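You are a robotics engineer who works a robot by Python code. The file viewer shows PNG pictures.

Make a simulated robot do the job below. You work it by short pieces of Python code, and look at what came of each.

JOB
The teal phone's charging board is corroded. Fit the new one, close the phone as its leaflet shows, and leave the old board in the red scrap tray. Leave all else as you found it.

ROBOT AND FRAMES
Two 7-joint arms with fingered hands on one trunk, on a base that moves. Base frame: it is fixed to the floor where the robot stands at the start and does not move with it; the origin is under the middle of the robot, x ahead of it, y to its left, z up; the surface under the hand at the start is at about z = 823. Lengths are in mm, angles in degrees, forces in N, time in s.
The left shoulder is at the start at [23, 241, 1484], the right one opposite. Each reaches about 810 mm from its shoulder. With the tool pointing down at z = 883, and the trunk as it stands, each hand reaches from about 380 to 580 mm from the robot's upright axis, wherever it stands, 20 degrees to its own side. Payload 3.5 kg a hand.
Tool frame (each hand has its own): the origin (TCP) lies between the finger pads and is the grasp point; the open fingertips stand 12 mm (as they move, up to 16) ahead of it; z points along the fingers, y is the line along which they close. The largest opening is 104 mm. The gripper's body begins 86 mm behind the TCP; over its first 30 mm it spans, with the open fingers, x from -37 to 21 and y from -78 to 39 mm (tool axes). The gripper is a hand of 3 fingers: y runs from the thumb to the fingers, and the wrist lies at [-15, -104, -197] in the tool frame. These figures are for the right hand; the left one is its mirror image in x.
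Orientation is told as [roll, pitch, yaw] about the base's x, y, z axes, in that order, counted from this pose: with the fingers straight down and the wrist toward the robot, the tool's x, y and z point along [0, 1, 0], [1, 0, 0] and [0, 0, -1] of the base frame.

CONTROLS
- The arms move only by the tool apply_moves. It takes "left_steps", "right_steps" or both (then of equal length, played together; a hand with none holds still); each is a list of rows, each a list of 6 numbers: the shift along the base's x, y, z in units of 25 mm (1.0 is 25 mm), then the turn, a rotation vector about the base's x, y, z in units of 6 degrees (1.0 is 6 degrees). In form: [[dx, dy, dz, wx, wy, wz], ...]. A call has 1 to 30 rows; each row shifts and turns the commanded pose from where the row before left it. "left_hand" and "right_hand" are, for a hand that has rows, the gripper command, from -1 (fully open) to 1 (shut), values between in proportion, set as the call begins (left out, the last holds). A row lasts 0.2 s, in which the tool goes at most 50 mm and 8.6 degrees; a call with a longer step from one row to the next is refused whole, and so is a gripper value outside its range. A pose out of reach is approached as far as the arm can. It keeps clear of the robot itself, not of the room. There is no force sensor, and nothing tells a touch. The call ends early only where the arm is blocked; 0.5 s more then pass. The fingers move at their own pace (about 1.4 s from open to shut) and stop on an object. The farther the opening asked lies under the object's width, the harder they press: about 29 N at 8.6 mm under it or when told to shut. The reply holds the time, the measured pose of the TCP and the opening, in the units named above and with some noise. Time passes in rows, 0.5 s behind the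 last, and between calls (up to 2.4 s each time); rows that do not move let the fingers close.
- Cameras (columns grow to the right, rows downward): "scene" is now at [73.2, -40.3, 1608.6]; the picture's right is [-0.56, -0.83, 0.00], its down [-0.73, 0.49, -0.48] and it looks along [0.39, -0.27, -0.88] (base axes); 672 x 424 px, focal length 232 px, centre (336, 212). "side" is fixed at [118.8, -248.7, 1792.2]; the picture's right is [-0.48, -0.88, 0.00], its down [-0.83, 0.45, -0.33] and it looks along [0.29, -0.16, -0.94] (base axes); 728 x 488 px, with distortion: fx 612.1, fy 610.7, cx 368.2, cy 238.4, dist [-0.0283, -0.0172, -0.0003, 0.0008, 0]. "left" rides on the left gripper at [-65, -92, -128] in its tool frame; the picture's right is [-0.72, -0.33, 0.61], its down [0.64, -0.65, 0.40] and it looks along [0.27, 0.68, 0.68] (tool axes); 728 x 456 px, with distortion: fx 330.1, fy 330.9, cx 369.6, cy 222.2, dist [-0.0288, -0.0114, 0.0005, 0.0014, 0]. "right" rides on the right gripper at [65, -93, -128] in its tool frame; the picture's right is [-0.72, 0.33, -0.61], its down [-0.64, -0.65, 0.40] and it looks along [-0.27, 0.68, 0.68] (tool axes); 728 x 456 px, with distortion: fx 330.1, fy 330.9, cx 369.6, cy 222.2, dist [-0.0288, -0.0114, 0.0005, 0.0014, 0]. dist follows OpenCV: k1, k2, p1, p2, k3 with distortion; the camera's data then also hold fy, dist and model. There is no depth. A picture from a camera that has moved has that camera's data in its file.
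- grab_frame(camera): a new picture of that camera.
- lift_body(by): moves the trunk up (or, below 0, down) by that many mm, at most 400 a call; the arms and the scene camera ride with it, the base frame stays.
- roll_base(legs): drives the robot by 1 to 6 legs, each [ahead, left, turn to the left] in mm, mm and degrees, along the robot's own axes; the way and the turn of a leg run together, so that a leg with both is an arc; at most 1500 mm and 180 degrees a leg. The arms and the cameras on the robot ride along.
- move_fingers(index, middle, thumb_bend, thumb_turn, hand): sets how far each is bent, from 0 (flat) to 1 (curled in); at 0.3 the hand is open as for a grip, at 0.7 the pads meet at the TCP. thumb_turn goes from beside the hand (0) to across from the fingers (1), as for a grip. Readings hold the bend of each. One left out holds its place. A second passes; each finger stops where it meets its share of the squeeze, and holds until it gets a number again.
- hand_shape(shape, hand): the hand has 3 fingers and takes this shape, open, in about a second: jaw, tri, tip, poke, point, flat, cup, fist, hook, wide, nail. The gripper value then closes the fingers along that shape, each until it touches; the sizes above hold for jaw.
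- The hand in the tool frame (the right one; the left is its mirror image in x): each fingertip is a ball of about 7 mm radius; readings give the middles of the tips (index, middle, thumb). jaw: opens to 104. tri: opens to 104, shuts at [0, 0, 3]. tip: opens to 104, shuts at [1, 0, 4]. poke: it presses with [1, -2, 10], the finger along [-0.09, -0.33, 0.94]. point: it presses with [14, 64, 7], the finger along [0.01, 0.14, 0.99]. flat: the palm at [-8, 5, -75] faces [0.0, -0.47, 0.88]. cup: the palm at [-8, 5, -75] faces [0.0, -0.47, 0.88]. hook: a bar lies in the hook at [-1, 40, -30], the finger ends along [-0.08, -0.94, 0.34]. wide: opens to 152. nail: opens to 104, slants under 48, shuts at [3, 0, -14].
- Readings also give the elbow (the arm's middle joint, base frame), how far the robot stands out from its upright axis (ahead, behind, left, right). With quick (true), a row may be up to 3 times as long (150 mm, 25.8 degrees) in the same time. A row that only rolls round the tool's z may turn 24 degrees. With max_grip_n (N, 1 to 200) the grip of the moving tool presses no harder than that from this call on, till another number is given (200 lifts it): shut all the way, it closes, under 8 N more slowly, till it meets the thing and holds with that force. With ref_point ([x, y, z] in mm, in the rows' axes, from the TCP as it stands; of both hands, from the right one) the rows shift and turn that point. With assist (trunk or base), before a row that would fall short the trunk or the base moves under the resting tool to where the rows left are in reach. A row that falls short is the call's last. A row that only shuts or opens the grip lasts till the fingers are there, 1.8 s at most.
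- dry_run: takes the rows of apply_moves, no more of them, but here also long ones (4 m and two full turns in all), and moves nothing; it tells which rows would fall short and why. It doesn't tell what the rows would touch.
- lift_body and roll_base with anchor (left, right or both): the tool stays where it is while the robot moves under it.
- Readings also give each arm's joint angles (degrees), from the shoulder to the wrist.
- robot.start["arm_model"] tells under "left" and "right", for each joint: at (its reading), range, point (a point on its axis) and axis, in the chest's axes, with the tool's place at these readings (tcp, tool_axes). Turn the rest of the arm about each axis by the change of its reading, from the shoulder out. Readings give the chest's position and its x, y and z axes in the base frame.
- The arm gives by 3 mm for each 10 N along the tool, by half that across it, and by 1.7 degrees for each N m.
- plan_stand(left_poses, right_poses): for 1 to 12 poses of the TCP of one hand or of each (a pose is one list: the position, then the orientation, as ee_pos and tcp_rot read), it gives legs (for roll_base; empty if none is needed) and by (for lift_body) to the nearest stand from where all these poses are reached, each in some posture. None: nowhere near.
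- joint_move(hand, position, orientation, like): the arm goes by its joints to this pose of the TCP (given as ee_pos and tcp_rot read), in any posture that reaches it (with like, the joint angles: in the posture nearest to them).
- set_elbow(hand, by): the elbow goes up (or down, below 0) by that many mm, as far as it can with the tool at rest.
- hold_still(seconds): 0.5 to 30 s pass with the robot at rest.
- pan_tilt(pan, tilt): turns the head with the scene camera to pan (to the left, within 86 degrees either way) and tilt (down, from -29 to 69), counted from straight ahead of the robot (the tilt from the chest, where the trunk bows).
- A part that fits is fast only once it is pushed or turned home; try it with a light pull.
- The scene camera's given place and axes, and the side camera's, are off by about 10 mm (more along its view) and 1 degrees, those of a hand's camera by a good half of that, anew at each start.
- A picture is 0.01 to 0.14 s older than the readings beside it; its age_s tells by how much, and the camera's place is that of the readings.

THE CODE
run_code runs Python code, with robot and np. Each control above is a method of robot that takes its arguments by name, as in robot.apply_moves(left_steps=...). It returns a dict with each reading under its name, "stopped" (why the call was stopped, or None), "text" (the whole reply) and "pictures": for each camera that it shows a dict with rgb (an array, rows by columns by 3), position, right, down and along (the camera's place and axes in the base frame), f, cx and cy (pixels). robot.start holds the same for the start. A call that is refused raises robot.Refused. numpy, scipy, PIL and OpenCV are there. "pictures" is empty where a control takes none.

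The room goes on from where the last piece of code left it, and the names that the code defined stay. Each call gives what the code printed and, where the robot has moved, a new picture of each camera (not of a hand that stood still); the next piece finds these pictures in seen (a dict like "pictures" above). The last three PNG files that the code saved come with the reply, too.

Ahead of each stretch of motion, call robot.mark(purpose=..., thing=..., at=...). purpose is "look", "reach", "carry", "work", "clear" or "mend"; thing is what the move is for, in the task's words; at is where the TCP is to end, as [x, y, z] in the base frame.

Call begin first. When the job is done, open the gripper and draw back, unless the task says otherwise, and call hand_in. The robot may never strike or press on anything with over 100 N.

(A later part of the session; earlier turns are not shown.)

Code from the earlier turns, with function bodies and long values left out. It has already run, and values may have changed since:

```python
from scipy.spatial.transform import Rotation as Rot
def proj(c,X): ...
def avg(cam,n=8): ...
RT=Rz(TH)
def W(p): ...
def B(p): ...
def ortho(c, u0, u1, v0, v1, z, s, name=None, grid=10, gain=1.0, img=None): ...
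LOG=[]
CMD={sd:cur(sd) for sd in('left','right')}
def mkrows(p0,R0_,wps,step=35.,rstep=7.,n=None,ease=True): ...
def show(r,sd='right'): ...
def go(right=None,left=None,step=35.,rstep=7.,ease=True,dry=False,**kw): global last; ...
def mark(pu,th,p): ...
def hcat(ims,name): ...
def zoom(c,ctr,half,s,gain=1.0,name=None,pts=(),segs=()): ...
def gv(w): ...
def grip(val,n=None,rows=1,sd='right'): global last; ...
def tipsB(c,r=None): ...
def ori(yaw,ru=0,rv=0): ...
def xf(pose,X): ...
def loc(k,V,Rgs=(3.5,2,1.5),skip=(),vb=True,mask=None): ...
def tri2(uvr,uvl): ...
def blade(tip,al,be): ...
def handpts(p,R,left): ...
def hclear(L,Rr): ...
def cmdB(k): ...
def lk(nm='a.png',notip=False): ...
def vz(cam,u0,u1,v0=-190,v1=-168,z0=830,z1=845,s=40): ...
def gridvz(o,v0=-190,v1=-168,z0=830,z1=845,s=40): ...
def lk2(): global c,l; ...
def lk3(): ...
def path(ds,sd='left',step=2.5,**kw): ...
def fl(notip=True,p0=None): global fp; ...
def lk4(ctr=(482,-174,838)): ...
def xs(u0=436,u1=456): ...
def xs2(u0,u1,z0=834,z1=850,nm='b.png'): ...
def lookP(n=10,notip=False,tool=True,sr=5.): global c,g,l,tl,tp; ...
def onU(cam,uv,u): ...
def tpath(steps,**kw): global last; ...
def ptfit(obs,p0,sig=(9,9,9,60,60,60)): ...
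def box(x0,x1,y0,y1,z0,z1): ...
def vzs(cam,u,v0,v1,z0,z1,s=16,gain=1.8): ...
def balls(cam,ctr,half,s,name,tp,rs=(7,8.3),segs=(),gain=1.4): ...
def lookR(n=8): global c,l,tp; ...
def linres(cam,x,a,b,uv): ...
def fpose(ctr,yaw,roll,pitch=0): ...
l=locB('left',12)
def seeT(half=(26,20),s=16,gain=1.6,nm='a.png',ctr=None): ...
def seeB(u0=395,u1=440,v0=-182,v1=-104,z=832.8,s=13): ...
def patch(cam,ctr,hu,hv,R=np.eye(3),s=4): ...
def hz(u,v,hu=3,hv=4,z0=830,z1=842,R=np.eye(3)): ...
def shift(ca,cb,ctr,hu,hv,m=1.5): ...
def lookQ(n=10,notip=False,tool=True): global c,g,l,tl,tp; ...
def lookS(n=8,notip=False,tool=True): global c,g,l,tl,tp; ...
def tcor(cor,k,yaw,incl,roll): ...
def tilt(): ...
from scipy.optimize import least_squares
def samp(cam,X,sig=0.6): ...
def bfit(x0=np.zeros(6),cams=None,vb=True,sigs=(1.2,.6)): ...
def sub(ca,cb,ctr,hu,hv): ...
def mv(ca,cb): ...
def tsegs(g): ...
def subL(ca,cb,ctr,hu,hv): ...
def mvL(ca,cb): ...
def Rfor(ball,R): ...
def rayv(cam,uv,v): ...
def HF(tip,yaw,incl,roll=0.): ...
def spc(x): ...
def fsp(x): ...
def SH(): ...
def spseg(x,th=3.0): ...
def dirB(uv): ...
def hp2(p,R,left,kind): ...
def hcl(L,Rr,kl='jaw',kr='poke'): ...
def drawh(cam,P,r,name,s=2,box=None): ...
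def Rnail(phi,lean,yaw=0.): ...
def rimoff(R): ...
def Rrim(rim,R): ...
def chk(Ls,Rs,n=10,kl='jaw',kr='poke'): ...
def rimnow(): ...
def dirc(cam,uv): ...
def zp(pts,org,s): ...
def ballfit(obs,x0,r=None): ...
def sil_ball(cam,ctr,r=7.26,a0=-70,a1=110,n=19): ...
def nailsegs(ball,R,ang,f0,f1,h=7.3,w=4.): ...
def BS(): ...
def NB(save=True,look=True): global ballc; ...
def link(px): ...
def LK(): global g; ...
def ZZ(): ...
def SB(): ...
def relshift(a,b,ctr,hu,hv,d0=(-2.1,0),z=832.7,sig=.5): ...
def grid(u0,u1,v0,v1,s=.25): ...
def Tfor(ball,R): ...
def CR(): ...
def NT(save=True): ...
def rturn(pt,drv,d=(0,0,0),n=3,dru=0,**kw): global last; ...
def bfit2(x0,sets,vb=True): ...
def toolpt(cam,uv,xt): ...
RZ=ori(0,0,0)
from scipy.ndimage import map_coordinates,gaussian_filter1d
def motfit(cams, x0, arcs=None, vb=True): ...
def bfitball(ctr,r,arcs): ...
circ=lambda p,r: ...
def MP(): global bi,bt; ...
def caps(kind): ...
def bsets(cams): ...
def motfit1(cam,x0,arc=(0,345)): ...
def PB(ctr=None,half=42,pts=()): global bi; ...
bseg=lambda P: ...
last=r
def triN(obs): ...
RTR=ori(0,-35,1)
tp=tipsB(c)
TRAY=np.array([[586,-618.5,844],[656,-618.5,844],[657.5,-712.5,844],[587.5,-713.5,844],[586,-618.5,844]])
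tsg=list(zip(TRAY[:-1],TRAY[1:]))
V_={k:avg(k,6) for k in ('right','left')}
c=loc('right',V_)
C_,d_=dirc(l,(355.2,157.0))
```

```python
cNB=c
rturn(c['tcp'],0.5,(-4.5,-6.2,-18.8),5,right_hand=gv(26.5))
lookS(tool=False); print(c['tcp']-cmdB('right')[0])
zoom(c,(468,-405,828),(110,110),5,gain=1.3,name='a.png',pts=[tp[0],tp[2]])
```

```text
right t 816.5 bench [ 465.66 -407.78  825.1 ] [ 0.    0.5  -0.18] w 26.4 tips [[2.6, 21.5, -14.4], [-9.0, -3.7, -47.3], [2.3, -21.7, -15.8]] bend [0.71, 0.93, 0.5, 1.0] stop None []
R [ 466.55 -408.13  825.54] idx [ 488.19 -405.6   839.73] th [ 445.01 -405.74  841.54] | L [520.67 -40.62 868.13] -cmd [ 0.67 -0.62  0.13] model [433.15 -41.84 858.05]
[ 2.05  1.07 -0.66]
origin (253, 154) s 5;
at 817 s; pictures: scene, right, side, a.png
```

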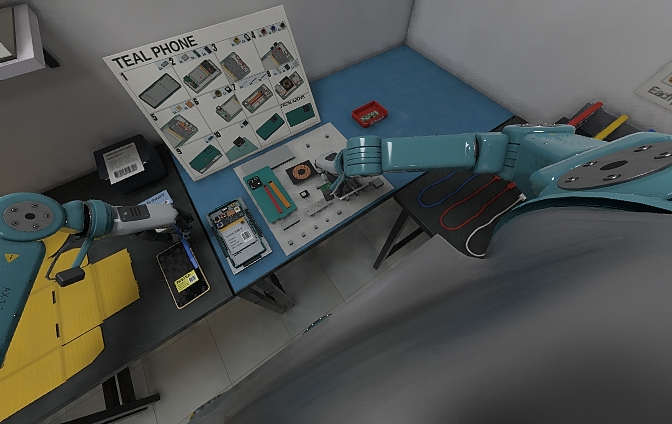

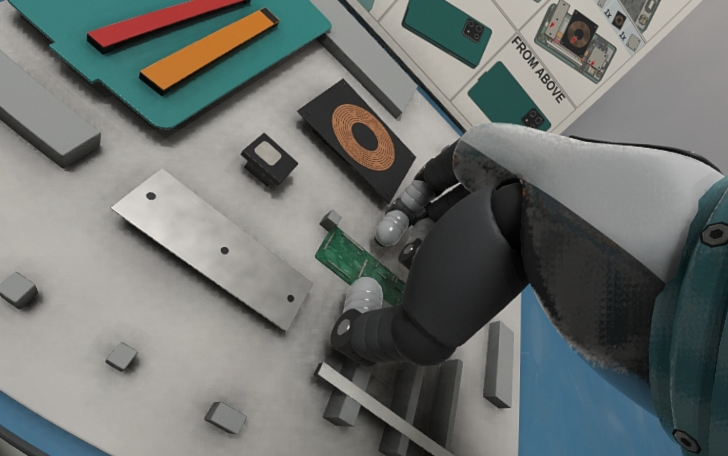

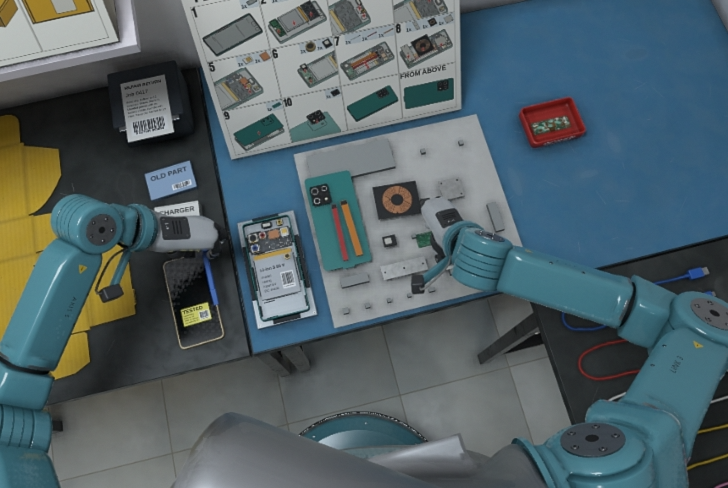

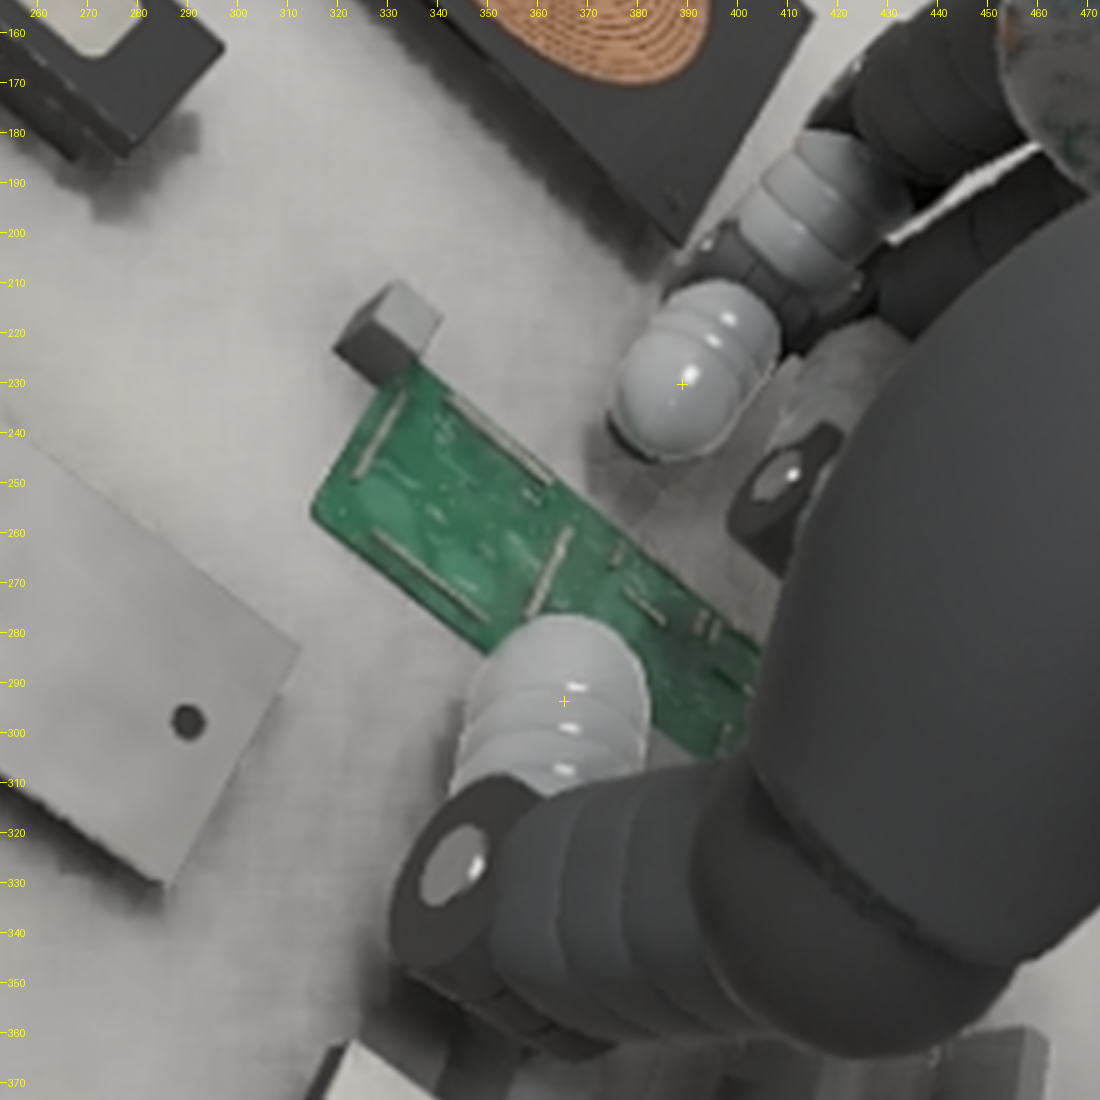

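```python
path([(0.6,2.2,-3),(0,0,-6.3)],sd='right',step=3.2)
V_={k:avg(k,6) for k in ('right','left')}; c=loc('right',V_); print(tipsB(c)[[0,2]].round(1))
if c['tcp'][2]<817.6:
    grip(1.0,5,rows=6)
    mark('carry','new charging board',(445,-134,832))
    path([(0,-1,8),(0,0,10)],sd='right',step=4.5)
lookS(tool=False)
zoom(c,c['tcp']+[0,0,8],(110,110),5,gain=1.3,name='a.png',pts=[tp[0],tp[2]])
```

```text
right t 817.7 bench [ 466.32 -404.4   816.3 ] [ 0.1   0.4  -0.18] w 26.4 tips [[2.2, 19.7, -14.0], [-9.0, -3.7, -47.3], [2.3, -21.7, -15.8]] bend [0.71, 0.93, 0.5, 1.0] stop None []
right n 55 med 0.09 sd [0.16 0.11 0.07] TCP [ 467.36 -406.09  817.01] [-0.02  0.46 -0.2 ] -cmd [2.26 0.91 0.11]
[[ 487.2 -403.9  830.8]
 [ 445.8 -403.7  833. ]]
right t 819.5 bench [ 466.1  -404.35  816.7 ] [ 0.1   0.4  -0.18] w 14.7 tips [[3.5, 13.5, -13.8], [-9.4, -3.4, -56.4], [2.9, -16.3, -14.5]] bend [0.73, 0.99, 0.5, 1.0] stop None []
right t 820.8 bench [ 465.52 -406.06  833.2 ] [ 0.1   0.5  -0.18] w 14.1 tips [[3.5, 13.5, -13.8], [-9.4, -3.4, -56.4], [2.9, -16.3, -14.5]] bend [0.73, 1.0, 0.5, 1.0] stop None []
R [ 466.64 -406.73  833.98] idx [ 480.27 -403.28  847.66] th [ 450.48 -403.75  848.62] | L [520.67 -40.57 868.13] -cmd [ 0.67 -0.57  0.13] model [433.15 -41.79 858.05]
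origin (263, 157) s 5;
at 821 s; pictures: scene, right, side, a.png
```

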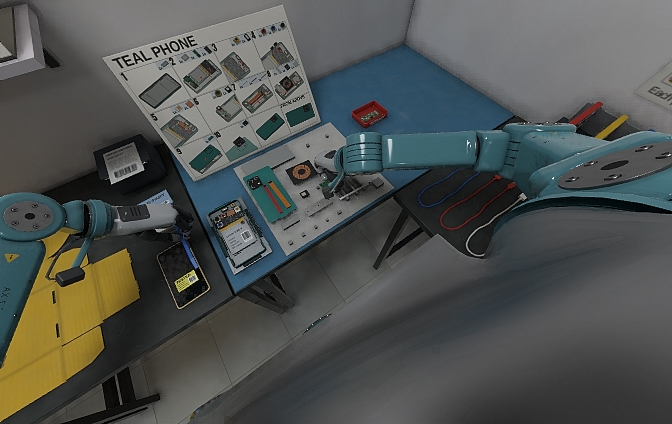

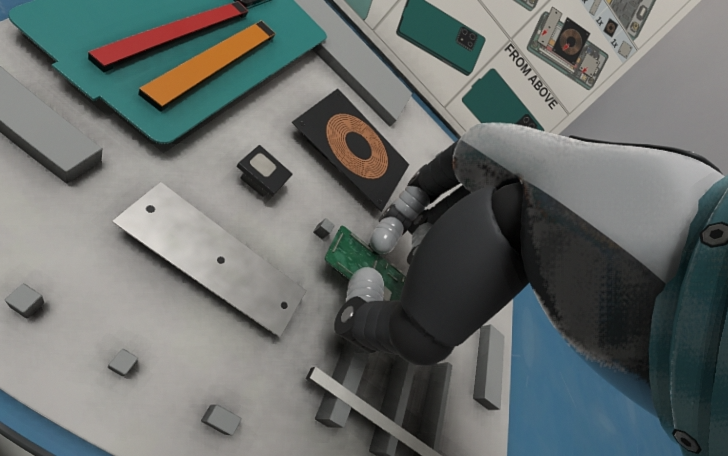

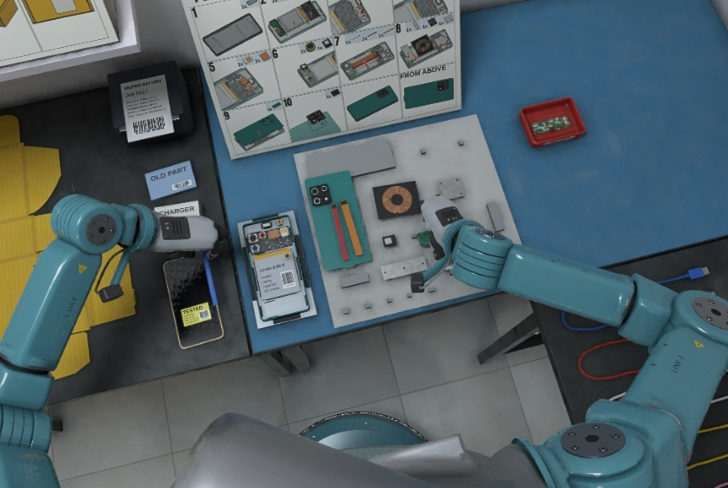

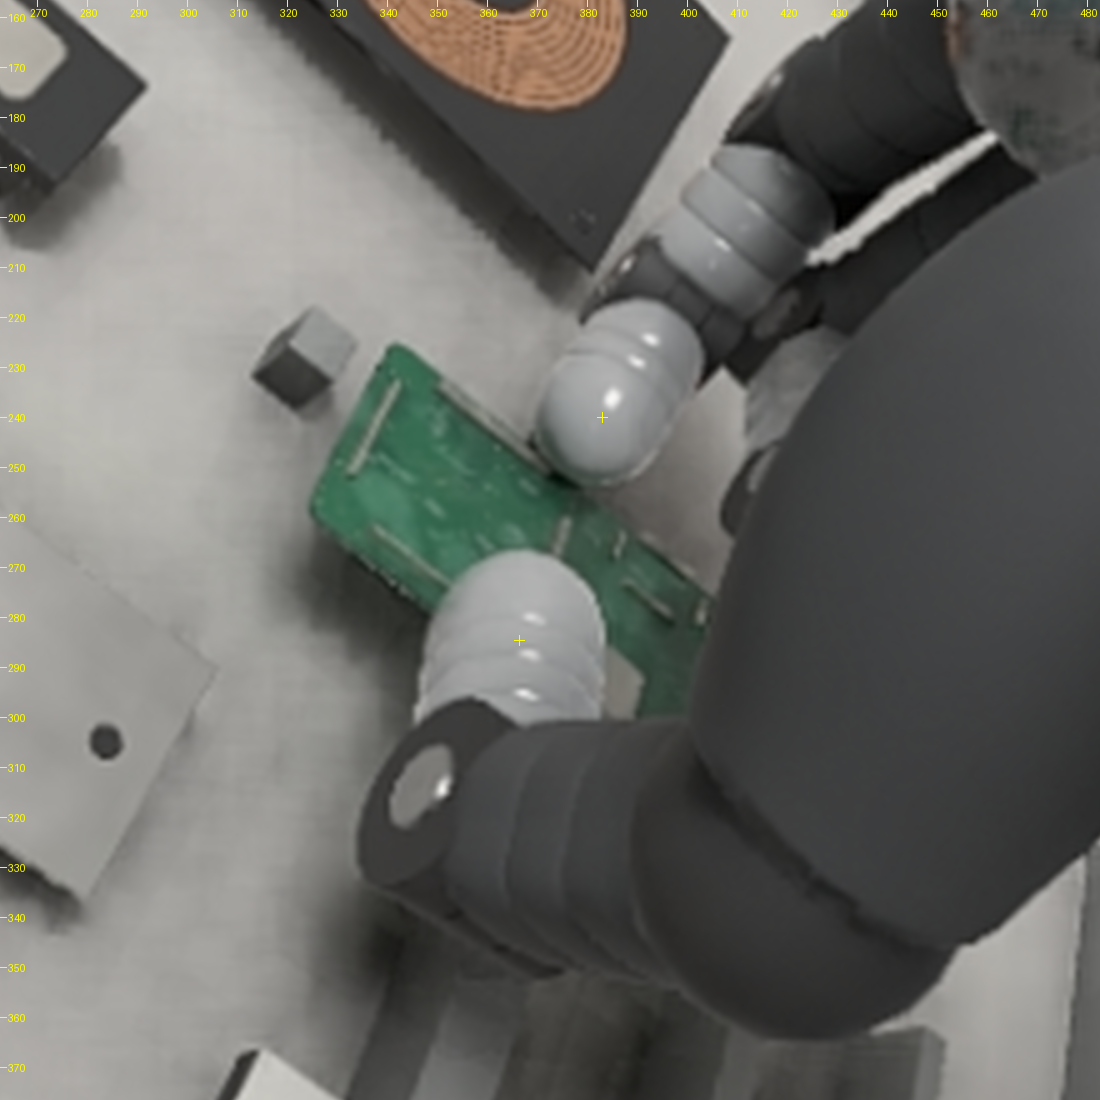

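```python
go(right=[((464,-385,856),ori(0,0,.5)),((450,-170,856),ori(0,0,.5)),((448,-134,843),ori(0,0,.5))],step=30)
lookS(tool=False)
def green(cam):
    if '_gr' not in cam:
        f=cam.get('fl',cam['rgb']).astype(np.float32); cam['_gr']=(f[...,1]-.75*f[...,0]-.25*f[...,2])/(f.sum(2)/3+25)
    return cam['_gr']
NBS=[((-12,-33),(-12,33),(-1,0)),((12,-33),(12,33),(1,0)),((-10,35),(10,35),(0,1)),((-10,-35),(10,-35),(0,-1))]
def nbfit(x0,cams,Rgs=(5,3,2,1.5),pri=(3,3,3,5,8,5),vb=True):
    x=np.array(x0,float); xp=x.copy()
    for Rg in Rgs:
        P=fpose(x[:3],*x[3:]); ob=[]
        for cam in cams:
            G=green(cam); Cb=B(cam['position'])
            for a,b,n in NBS:
                for t in np.linspace(0,1,int(np.linalg.norm(np.subtract(a,b))/2)+1):
                    q=np.array(a)*(1-t)+np.array(b)*t; X=xf(P,[(*q,0)])[0]; N=xf(P,[(q[0]+n[0],q[1]+n[1],0)])[0]-X
                    zq=-1. if (Cb-X)@N>0 else 0.; q3=np.r_[q,zq]; X=xf(P,[q3])[0]
                    u0,u1=proj(cam,W(np.array([X,X+(np.r_[np.subtract(b,a),0]/70)@Rot.from_rotvec(np.radians(P[3:])).as_matrix().T])))
                    tg=(u1-u0)/np.linalg.norm(u1-u0); nr=np.array([-tg[1],tg[0]]); 
                    if nr@(proj(cam,W(X+N))-u0)<0: nr=-nr
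                    s=np.arange(-Rg-2,Rg+2.01,.2); U=u0+np.outer(s,nr); V=map_coordinates(G,[U[:,1],U[:,0]],order=1); D=-gaussian_filter1d(V,4,order=1); D[:10]=0; D[-10:]=0; i=D.argmax()
                    if V[max(i-12,0)]>.16 and V[min(i+10,len(V)-1)]<.07: ob.append((cam,q3,U[i],nr))
        def f(x):
            P=fpose(x[:3],*x[3:]); return np.r_[[((proj(k,W(xf(P,[q])[0]))-uv)@nr)/.4 for k,q,uv,nr in ob],(x-xp)/pri]
        r=least_squares(f,x,loss='cauchy'); x=r.x
    P=fpose(x[:3],*x[3:])
    if vb: print('new board',x[:3].round(2),'yaw,roll,pitch',x[3:].round(1),'n',[sum(o[0] is k for o in ob) for k in cams],'med',round(float(np.median(abs(r.fun[:-6]))*.4),2)); print(' NL,FL,FR,NR',xf(P,[(-12,35,0),(12,35,0),(12,-35,0),(-12,-35,0)]).round(1).tolist())
    return x
nb=nbfit(np.r_[c['tcp']+[-0.5,-10,7],0,0,0],[l,c],Rgs=(9,6,4,2,1.5))
Pn=fpose(nb[:3],*nb[3:])
hcat([zoom(l,nb[:3],(56,56),7,gain=1.5,segs=bseg(Pn)),zoom(c,nb[:3],(80,80),5,gain=1.5,segs=bseg(Pn))],'a.png')
```

```text
right t 823.5 bench [ 448.5  -132.93  842.3 ] [ 0.    0.5  -0.18] w 14.1 tips [[3.5, 13.5, -13.8], [-9.4, -3.4, -56.4], [2.9, -16.3, -14.5]] bend [0.73, 1.0, 0.5, 1.0] stop None []
R [ 448.05 -133.76  843.77] idx [ 461.68 -130.3   857.45] th [ 431.89 -130.78  858.41] | L [520.68 -40.61 868.15] -cmd [ 0.68 -0.61  0.15] model [433.16 -41.81 858.09]
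new board [ 447.41 -143.92  848.85] yaw,roll,pitch [ 2.1  2.  -0.4] n [12, 25] med 0.16
 NL,FL,FR,NR [[434.2, -109.4, 850.0], [458.1, -108.5, 850.2], [460.7, -178.4, 847.7], [436.7, -179.3, 847.5]]
origin (355, 55) s 7; origin (303, 201) s 5;
at 824 s; pictures: scene, right, side, a.png
```

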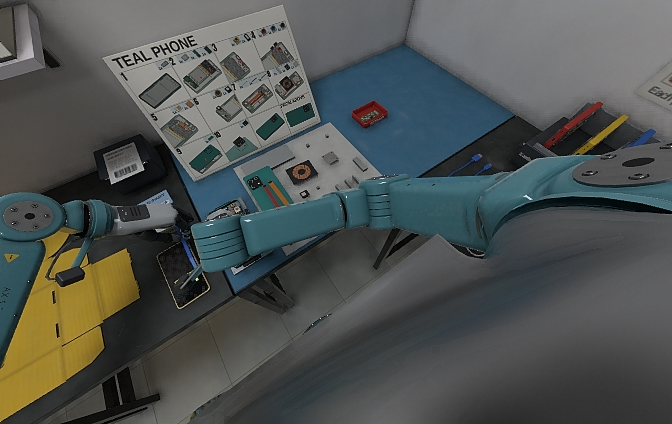

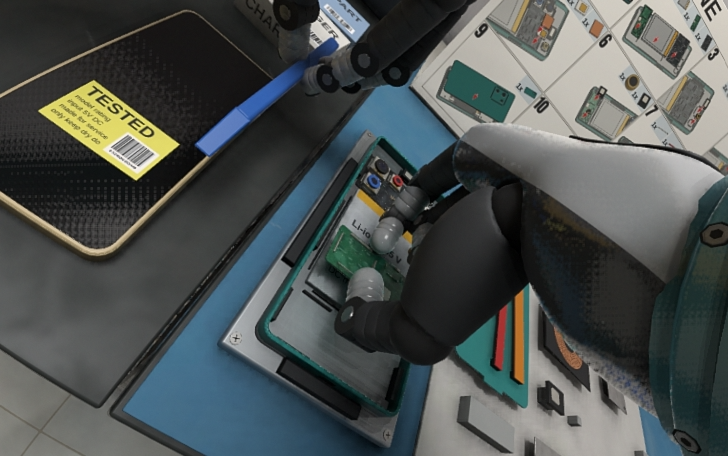

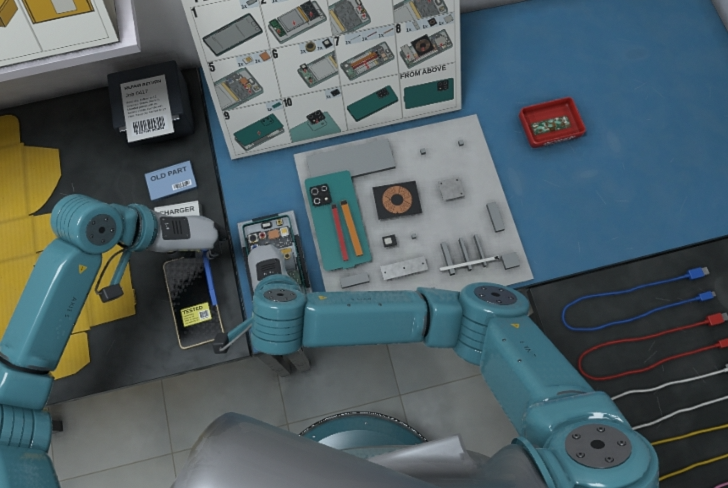

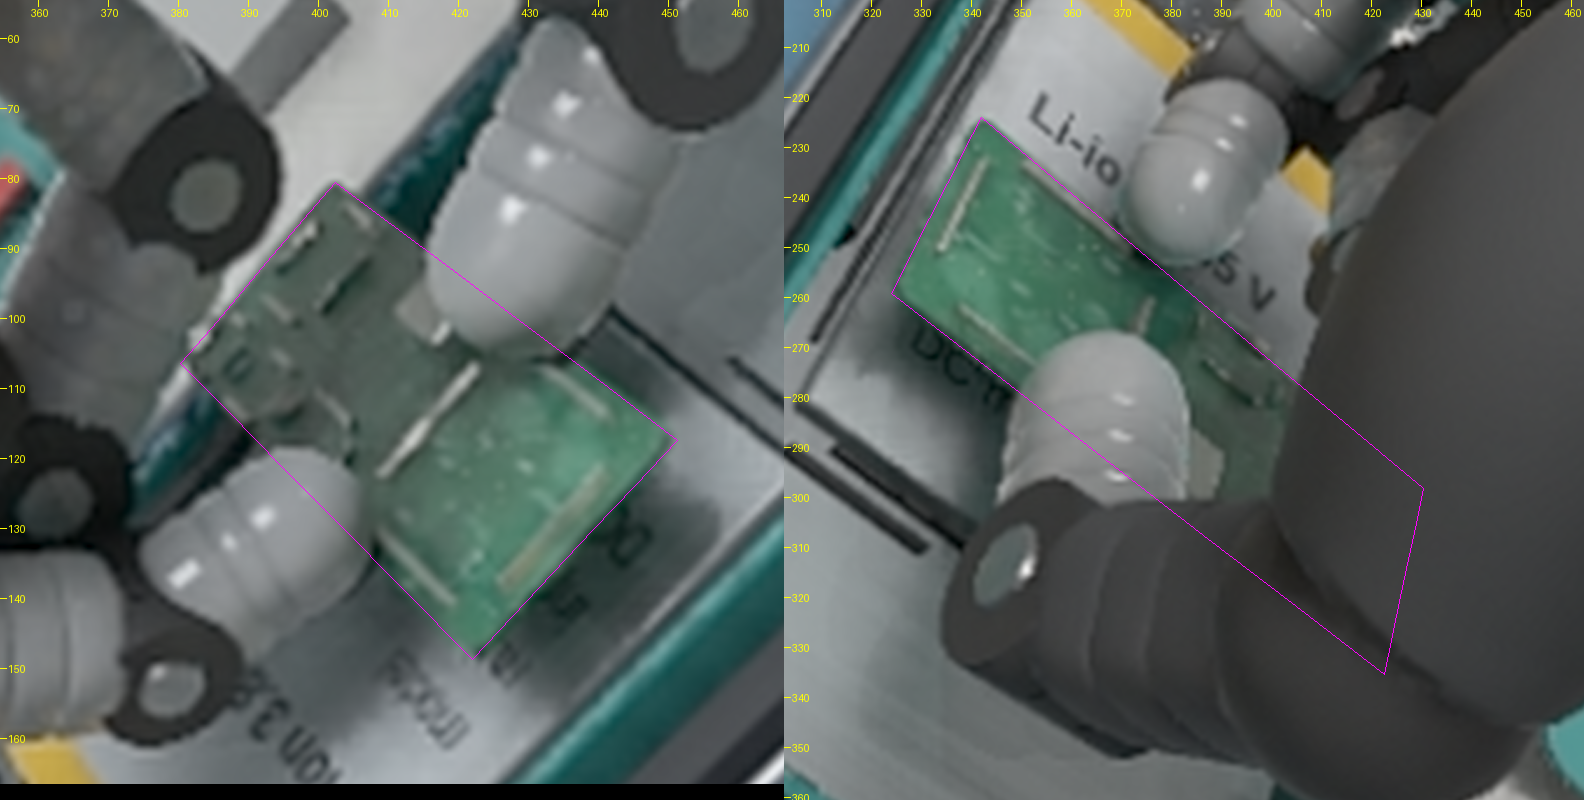

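```python
def rmove(pt,rv3,d,n=3,**kw):
    # rotate the right hand about bench point pt by rotation vector rv3 (deg), then shift by d
    global last
    p,R=cmdB('right'); off=np.array(pt,float)-c['tcp']; dR=Rot.from_rotvec(np.radians(rv3)).as_matrix()
    nx=(W(p+off-dR@off+np.array(d,float)),RT@dR@R)
    r=robot.apply_moves(right_steps=list(mkrows(*CMD['right'],[nx],n=n,ease=False)),**kw); last=r; LOG.append(r); CMD['right']=nx; show(r,'right'); return r
rmove(nb[:3],(-1.6,0,-2.0),(0.9,0.5,-8.5),3)
lookS(tool=False)
nb=nbfit(np.r_[nb[:3]+[0.9,0.5,-8.5],0,0,0],[l,c],Rgs=(5,3,2,1.5)); Pn=fpose(nb[:3],*nb[3:])
hcat([zoom(l,nb[:3],(56,56),7,gain=1.5,segs=bseg(Pn)),zoom(c,nb[:3],(80,80),5,gain=1.5,segs=bseg(Pn))],'a.png')
```

```text
right t 824.6 bench [ 449.62 -130.88  833.3 ] [-1.9   0.6  -2.28] w 14.1 tips [[3.5, 13.5, -13.8], [-9.4, -3.4, -56.4], [2.9, -16.3, -14.5]] bend [0.73, 1.0, 0.5, 1.0] stop None []
R [ 449.01 -131.82  834.11] idx [ 462.8  -128.43  847.65] th [ 433.01 -127.81  848.68] | L [520.65 -40.41 868.14] -cmd [ 0.65 -0.41  0.14] model [433.13 -41.63 858.04]
new board [ 449.28 -142.07  838.45] yaw,roll,pitch [2.6 3.2 2.3] n [21, 17] med 0.23
 NL,FL,FR,NR [[435.8, -107.7, 840.9], [459.8, -106.6, 839.9], [462.7, -176.4, 836.0], [438.8, -177.5, 837.0]]
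origin (363, 67) s 7; origin (303, 200) s 5;
at 825 s; pictures: scene, right, side, a.png
```

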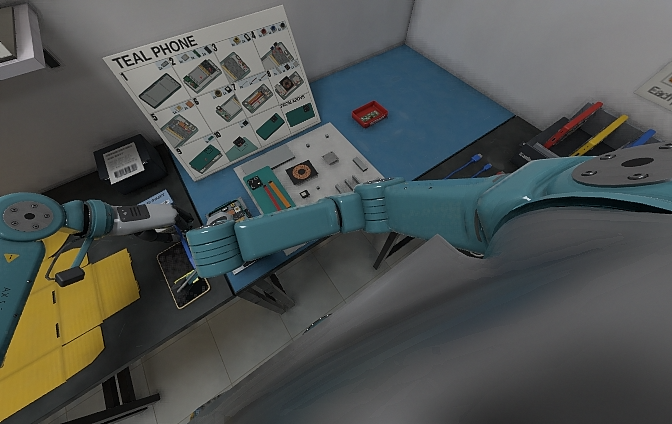

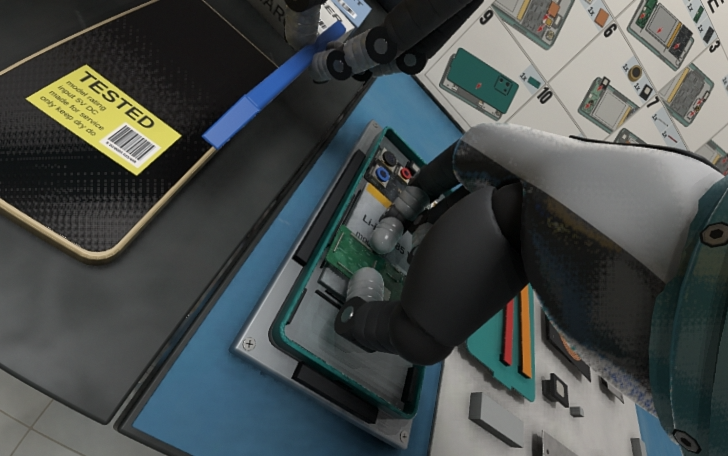

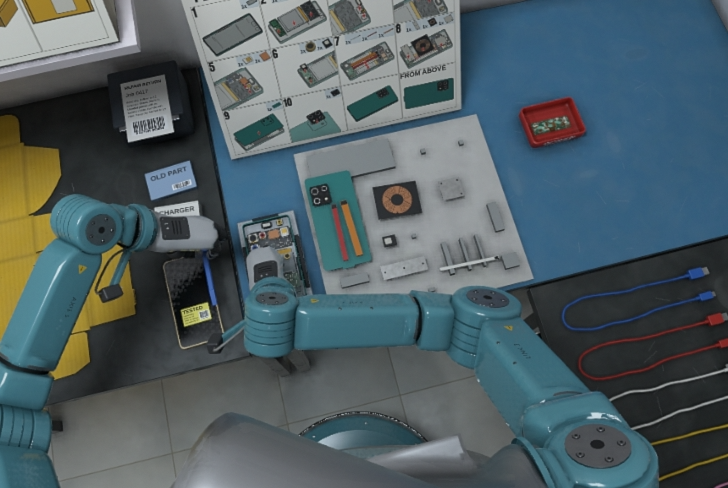

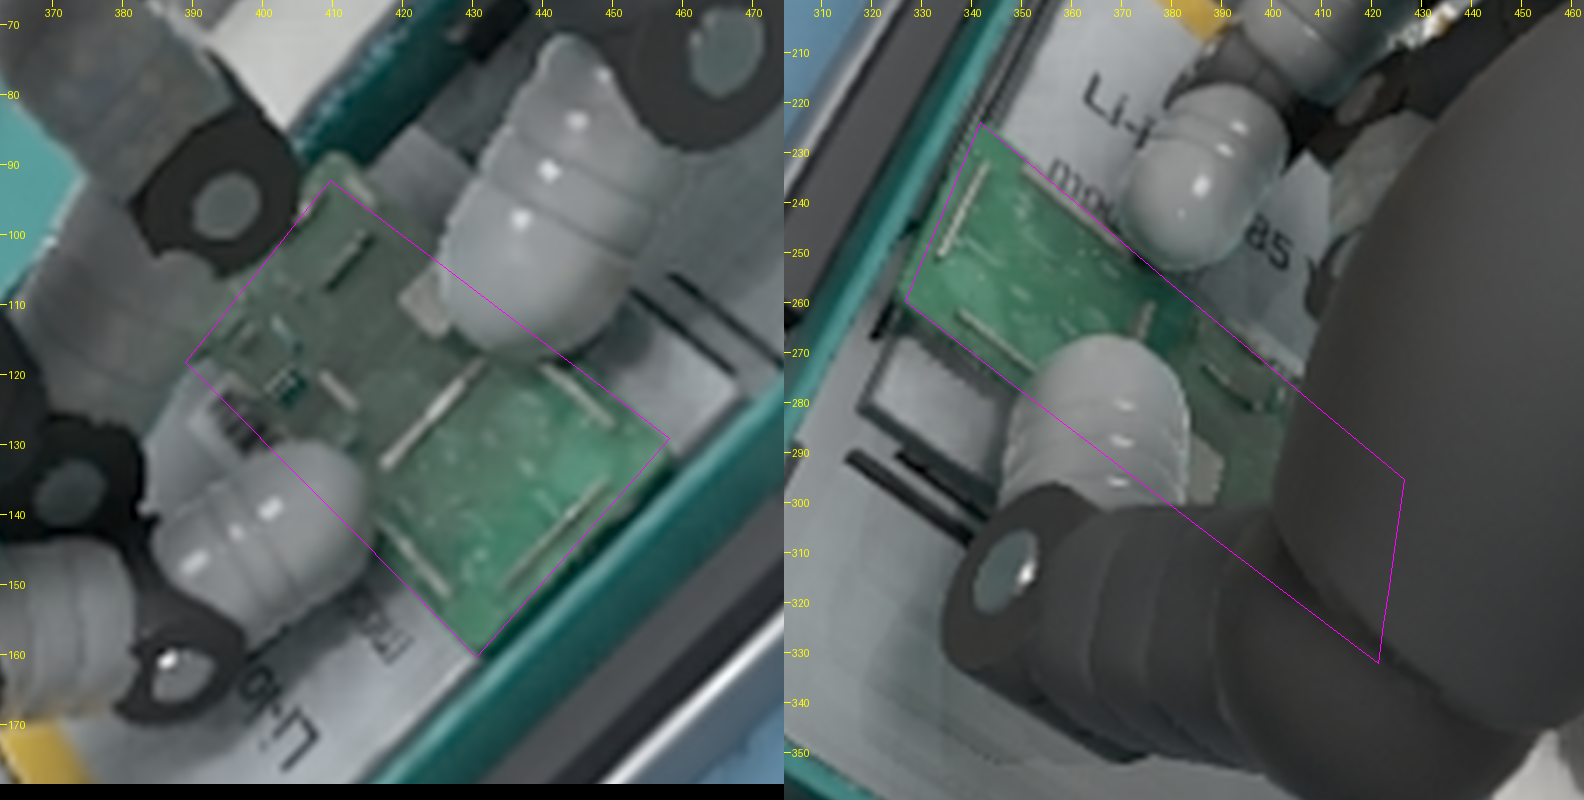

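```python
pp={'Lfar':((342.8,232),(434,150.3)),'Lnear':((333.7,250.5),(449,136.3)),'Nleft':((337.7,262.3),(449.7,126.7)),'Fleft':((350.5,233),(426,151.5)),'Rfar':((376,260.5),(417.3,132.8))}
for k,(a,b) in pp.items(): print(k,tri2(a,b))
hcat([ortho(cNB,450,486,-412,-376,825.3,20,None,5,1.4),ortho(c,430,466,-138,-102,841,20,None,5,1.5)],'a.png')
hcat([ortho(l,430,466,-138,-102,841,20,None,5,1.5),ortho(l,430,466,-186,-150,840,20,None,5,1.8)],'b.png')
```

```text
Lfar (array([ 454.07, -108.26,  842.26]), [0.05, 0.05])
Lnear (array([ 442.26, -108.62,  841.26]), [0.02, 0.02])
Nleft (array([ 437.91, -112.96,  842.07]), [0.26, 0.26])
Fleft (array([ 457.9 , -112.92,  841.55]), [0.47, 0.47])
Rfar (array([ 454.33, -132.52,  841.34]), [0.11, 0.11])
at 825 s; pictures: a.png, b.png
```

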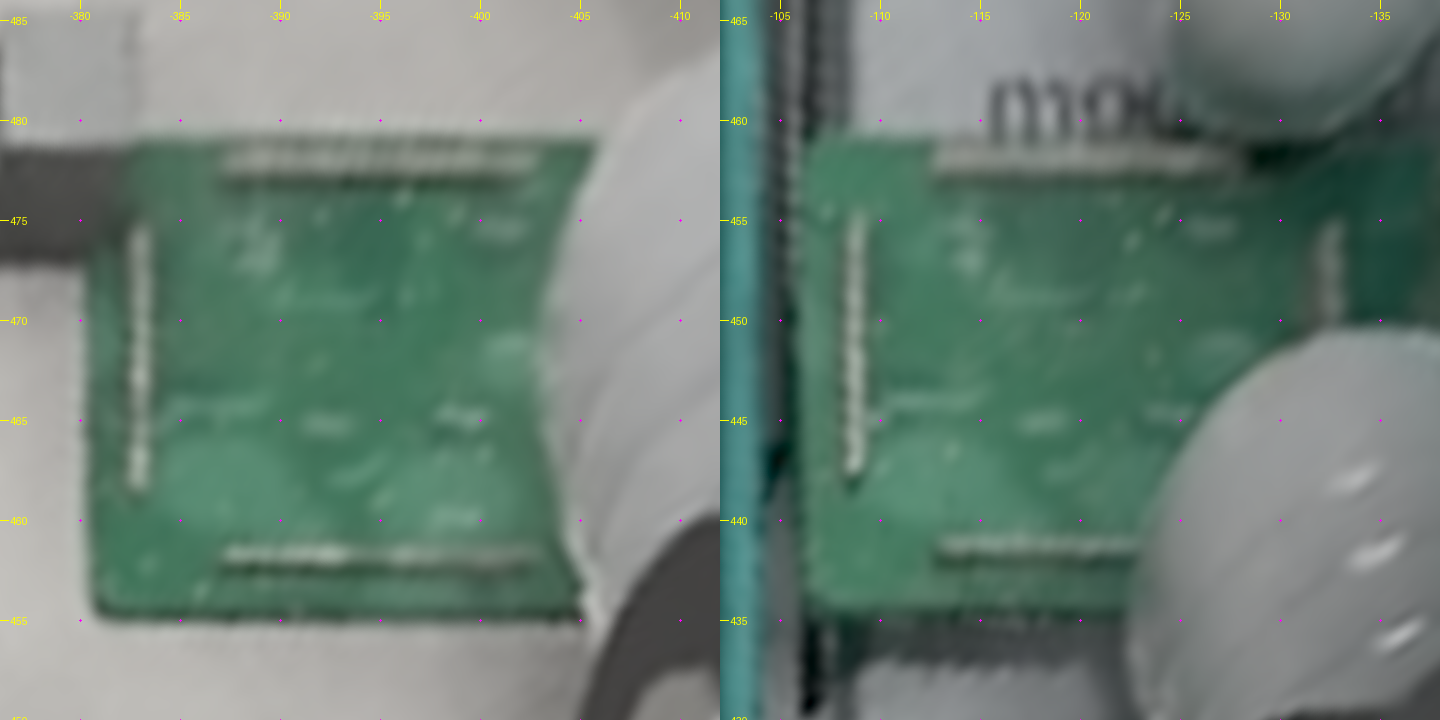

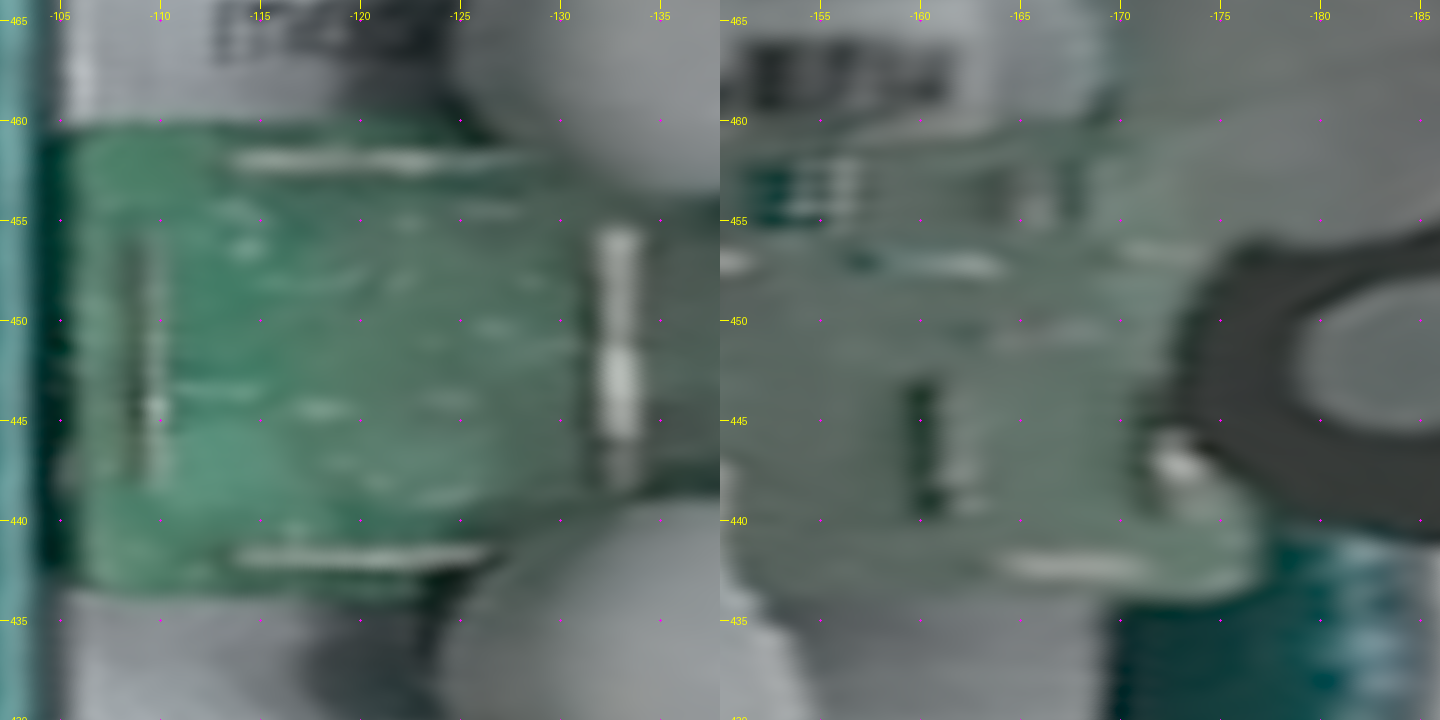

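```python
t0=c['tcp'].copy()
path([(0,-2.3,-1.2),(0,0,-2.4)],sd='right',step=1.6)
lookS(tool=False); print('moved',(c['tcp']-t0).round(2))
hcat([ortho(c,430,466,-138,-102,837.5,20,None,5,1.5),ortho(l,430,466,-138,-102,837.5,20,None,5,1.5)],'a.png')
```

```text
right t 825.7 bench [ 448.82 -134.5   829.9 ] [-1.7   0.5  -2.28] w 14.2 tips [[3.5, 13.5, -13.8], [-9.4, -3.4, -56.4], [2.9, -16.3, -14.5]] bend [0.73, 1.0, 0.5, 1.0] stop None []
R [ 449.03 -135.12  830.86] idx [ 462.81 -131.75  844.42] th [ 433.01 -131.15  845.42] | L [520.58 -40.52 868.26] -cmd [ 0.58 -0.52  0.26] model [433.06 -41.72 858.15]
moved [ 0.03 -3.3  -3.25]
at 826 s; pictures: scene, right, side, a.png
```

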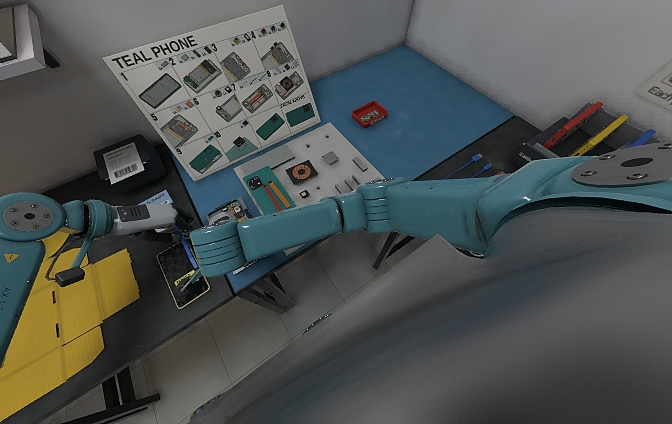

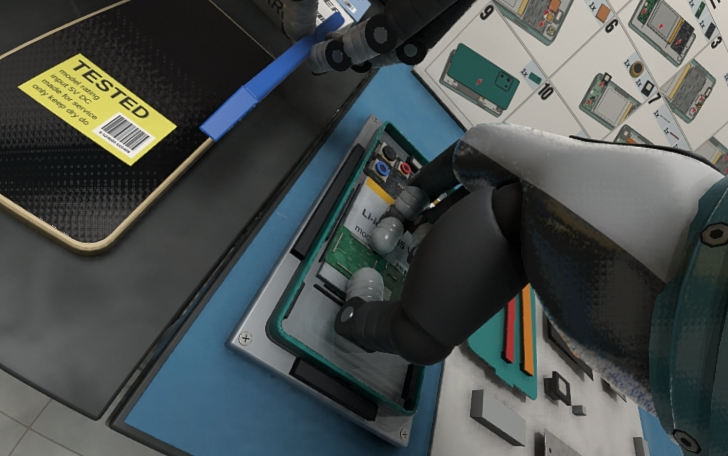

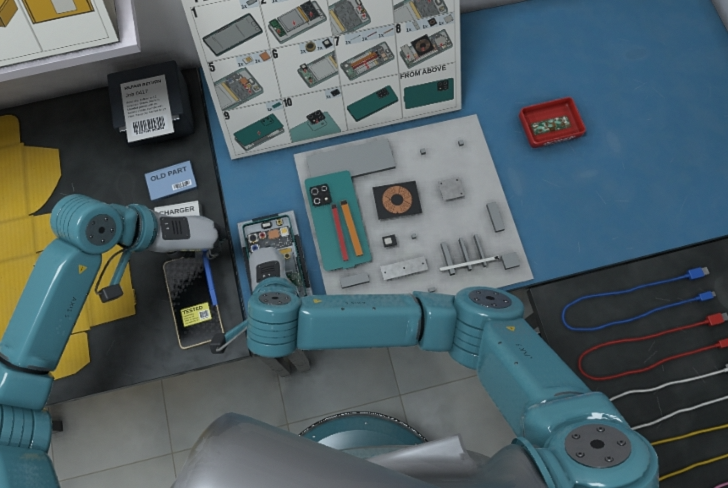

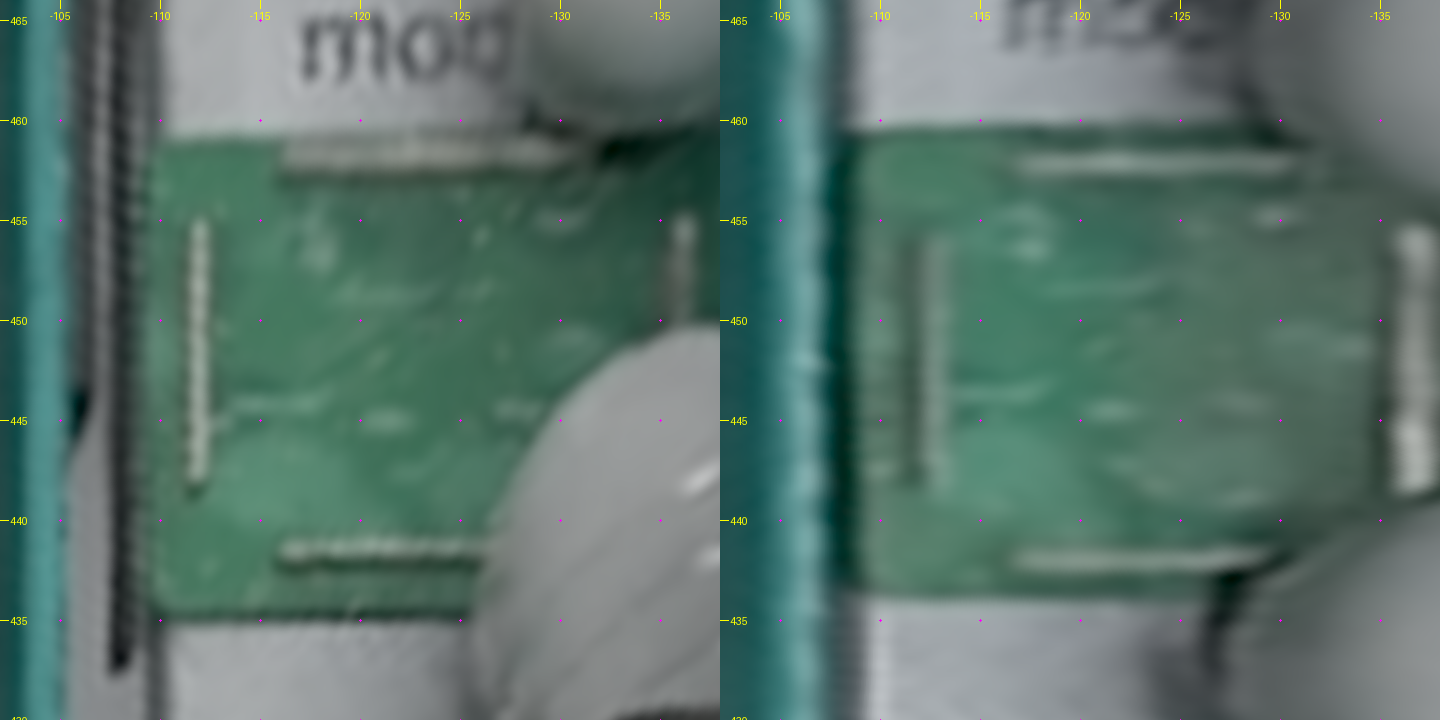

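```python
path([(0,1.2,-0.4)],sd='right',step=1.6)
mark('clear','new charging board',(448,-136,862))
grip(gv(25),8,rows=2)
go(right=[(cmdB('right')[0]+[0,0,14],cmdB('right')[1]),((446,-150,868),ori(0,0,0))],step=14)
lookS(tool=False)
nb=nbfit([448,-143.5,836.8,0,0,0],[l,c],Rgs=(4,3,2,1.5),pri=(3,3,.3,5,.5,.5)); Pn=fpose(nb[:3],*nb[3:])
hcat([ortho(c,392,470,-186,-100,836.8,9,None,10,1.5),ortho(l,392,470,-186,-100,836.8,9,None,10,1.5)],'a.png')
```

```text
right t 826.1 bench [ 449.13 -134.11  829.8 ] [-1.7   0.5  -2.28] w 14.1 tips [[3.5, 13.5, -13.8], [-9.4, -3.4, -56.4], [2.9, -16.3, -14.5]] bend [0.73, 1.0, 0.5, 1.0] stop None []
right t 827.5 bench [ 450.18 -134.55  829.3 ] [-1.7   0.5  -2.28] w 25.0 tips [[3.5, 18.8, -13.9], [-9.4, -3.4, -56.4], [3.5, -20.2, -15.6]] bend [0.72, 1.0, 0.5, 1.0] stop None []
right t 828.9 bench [ 445.9  -150.06  864.8 ] [-0.   -0.3  -0.28] w 25.4 tips [[1.8, 19.8, -14.0], [-9.1, -3.9, -48.8], [3.5, -20.2, -15.6]] bend [0.71, 0.93, 0.5, 1.0] stop None []
R [ 445.68 -149.84  866.3 ] idx [ 465.43 -148.11  880.38] th [ 425.43 -146.26  881.82] | L [520.62 -40.56 868.06] -cmd [ 0.62 -0.56  0.06] model [433.1  -41.78 857.98]
new board [ 448.22 -143.84  837.04] yaw,roll,pitch [ 0.7 -0.8  2.1] n [51, 54] med 0.13
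 NL,FL,FR,NR [[435.8, -109.0, 837.0], [459.7, -108.7, 836.1], [460.7, -178.7, 837.1], [436.7, -179.0, 838.0]]
at 829 s; pictures: scene, right, side, a.png
```

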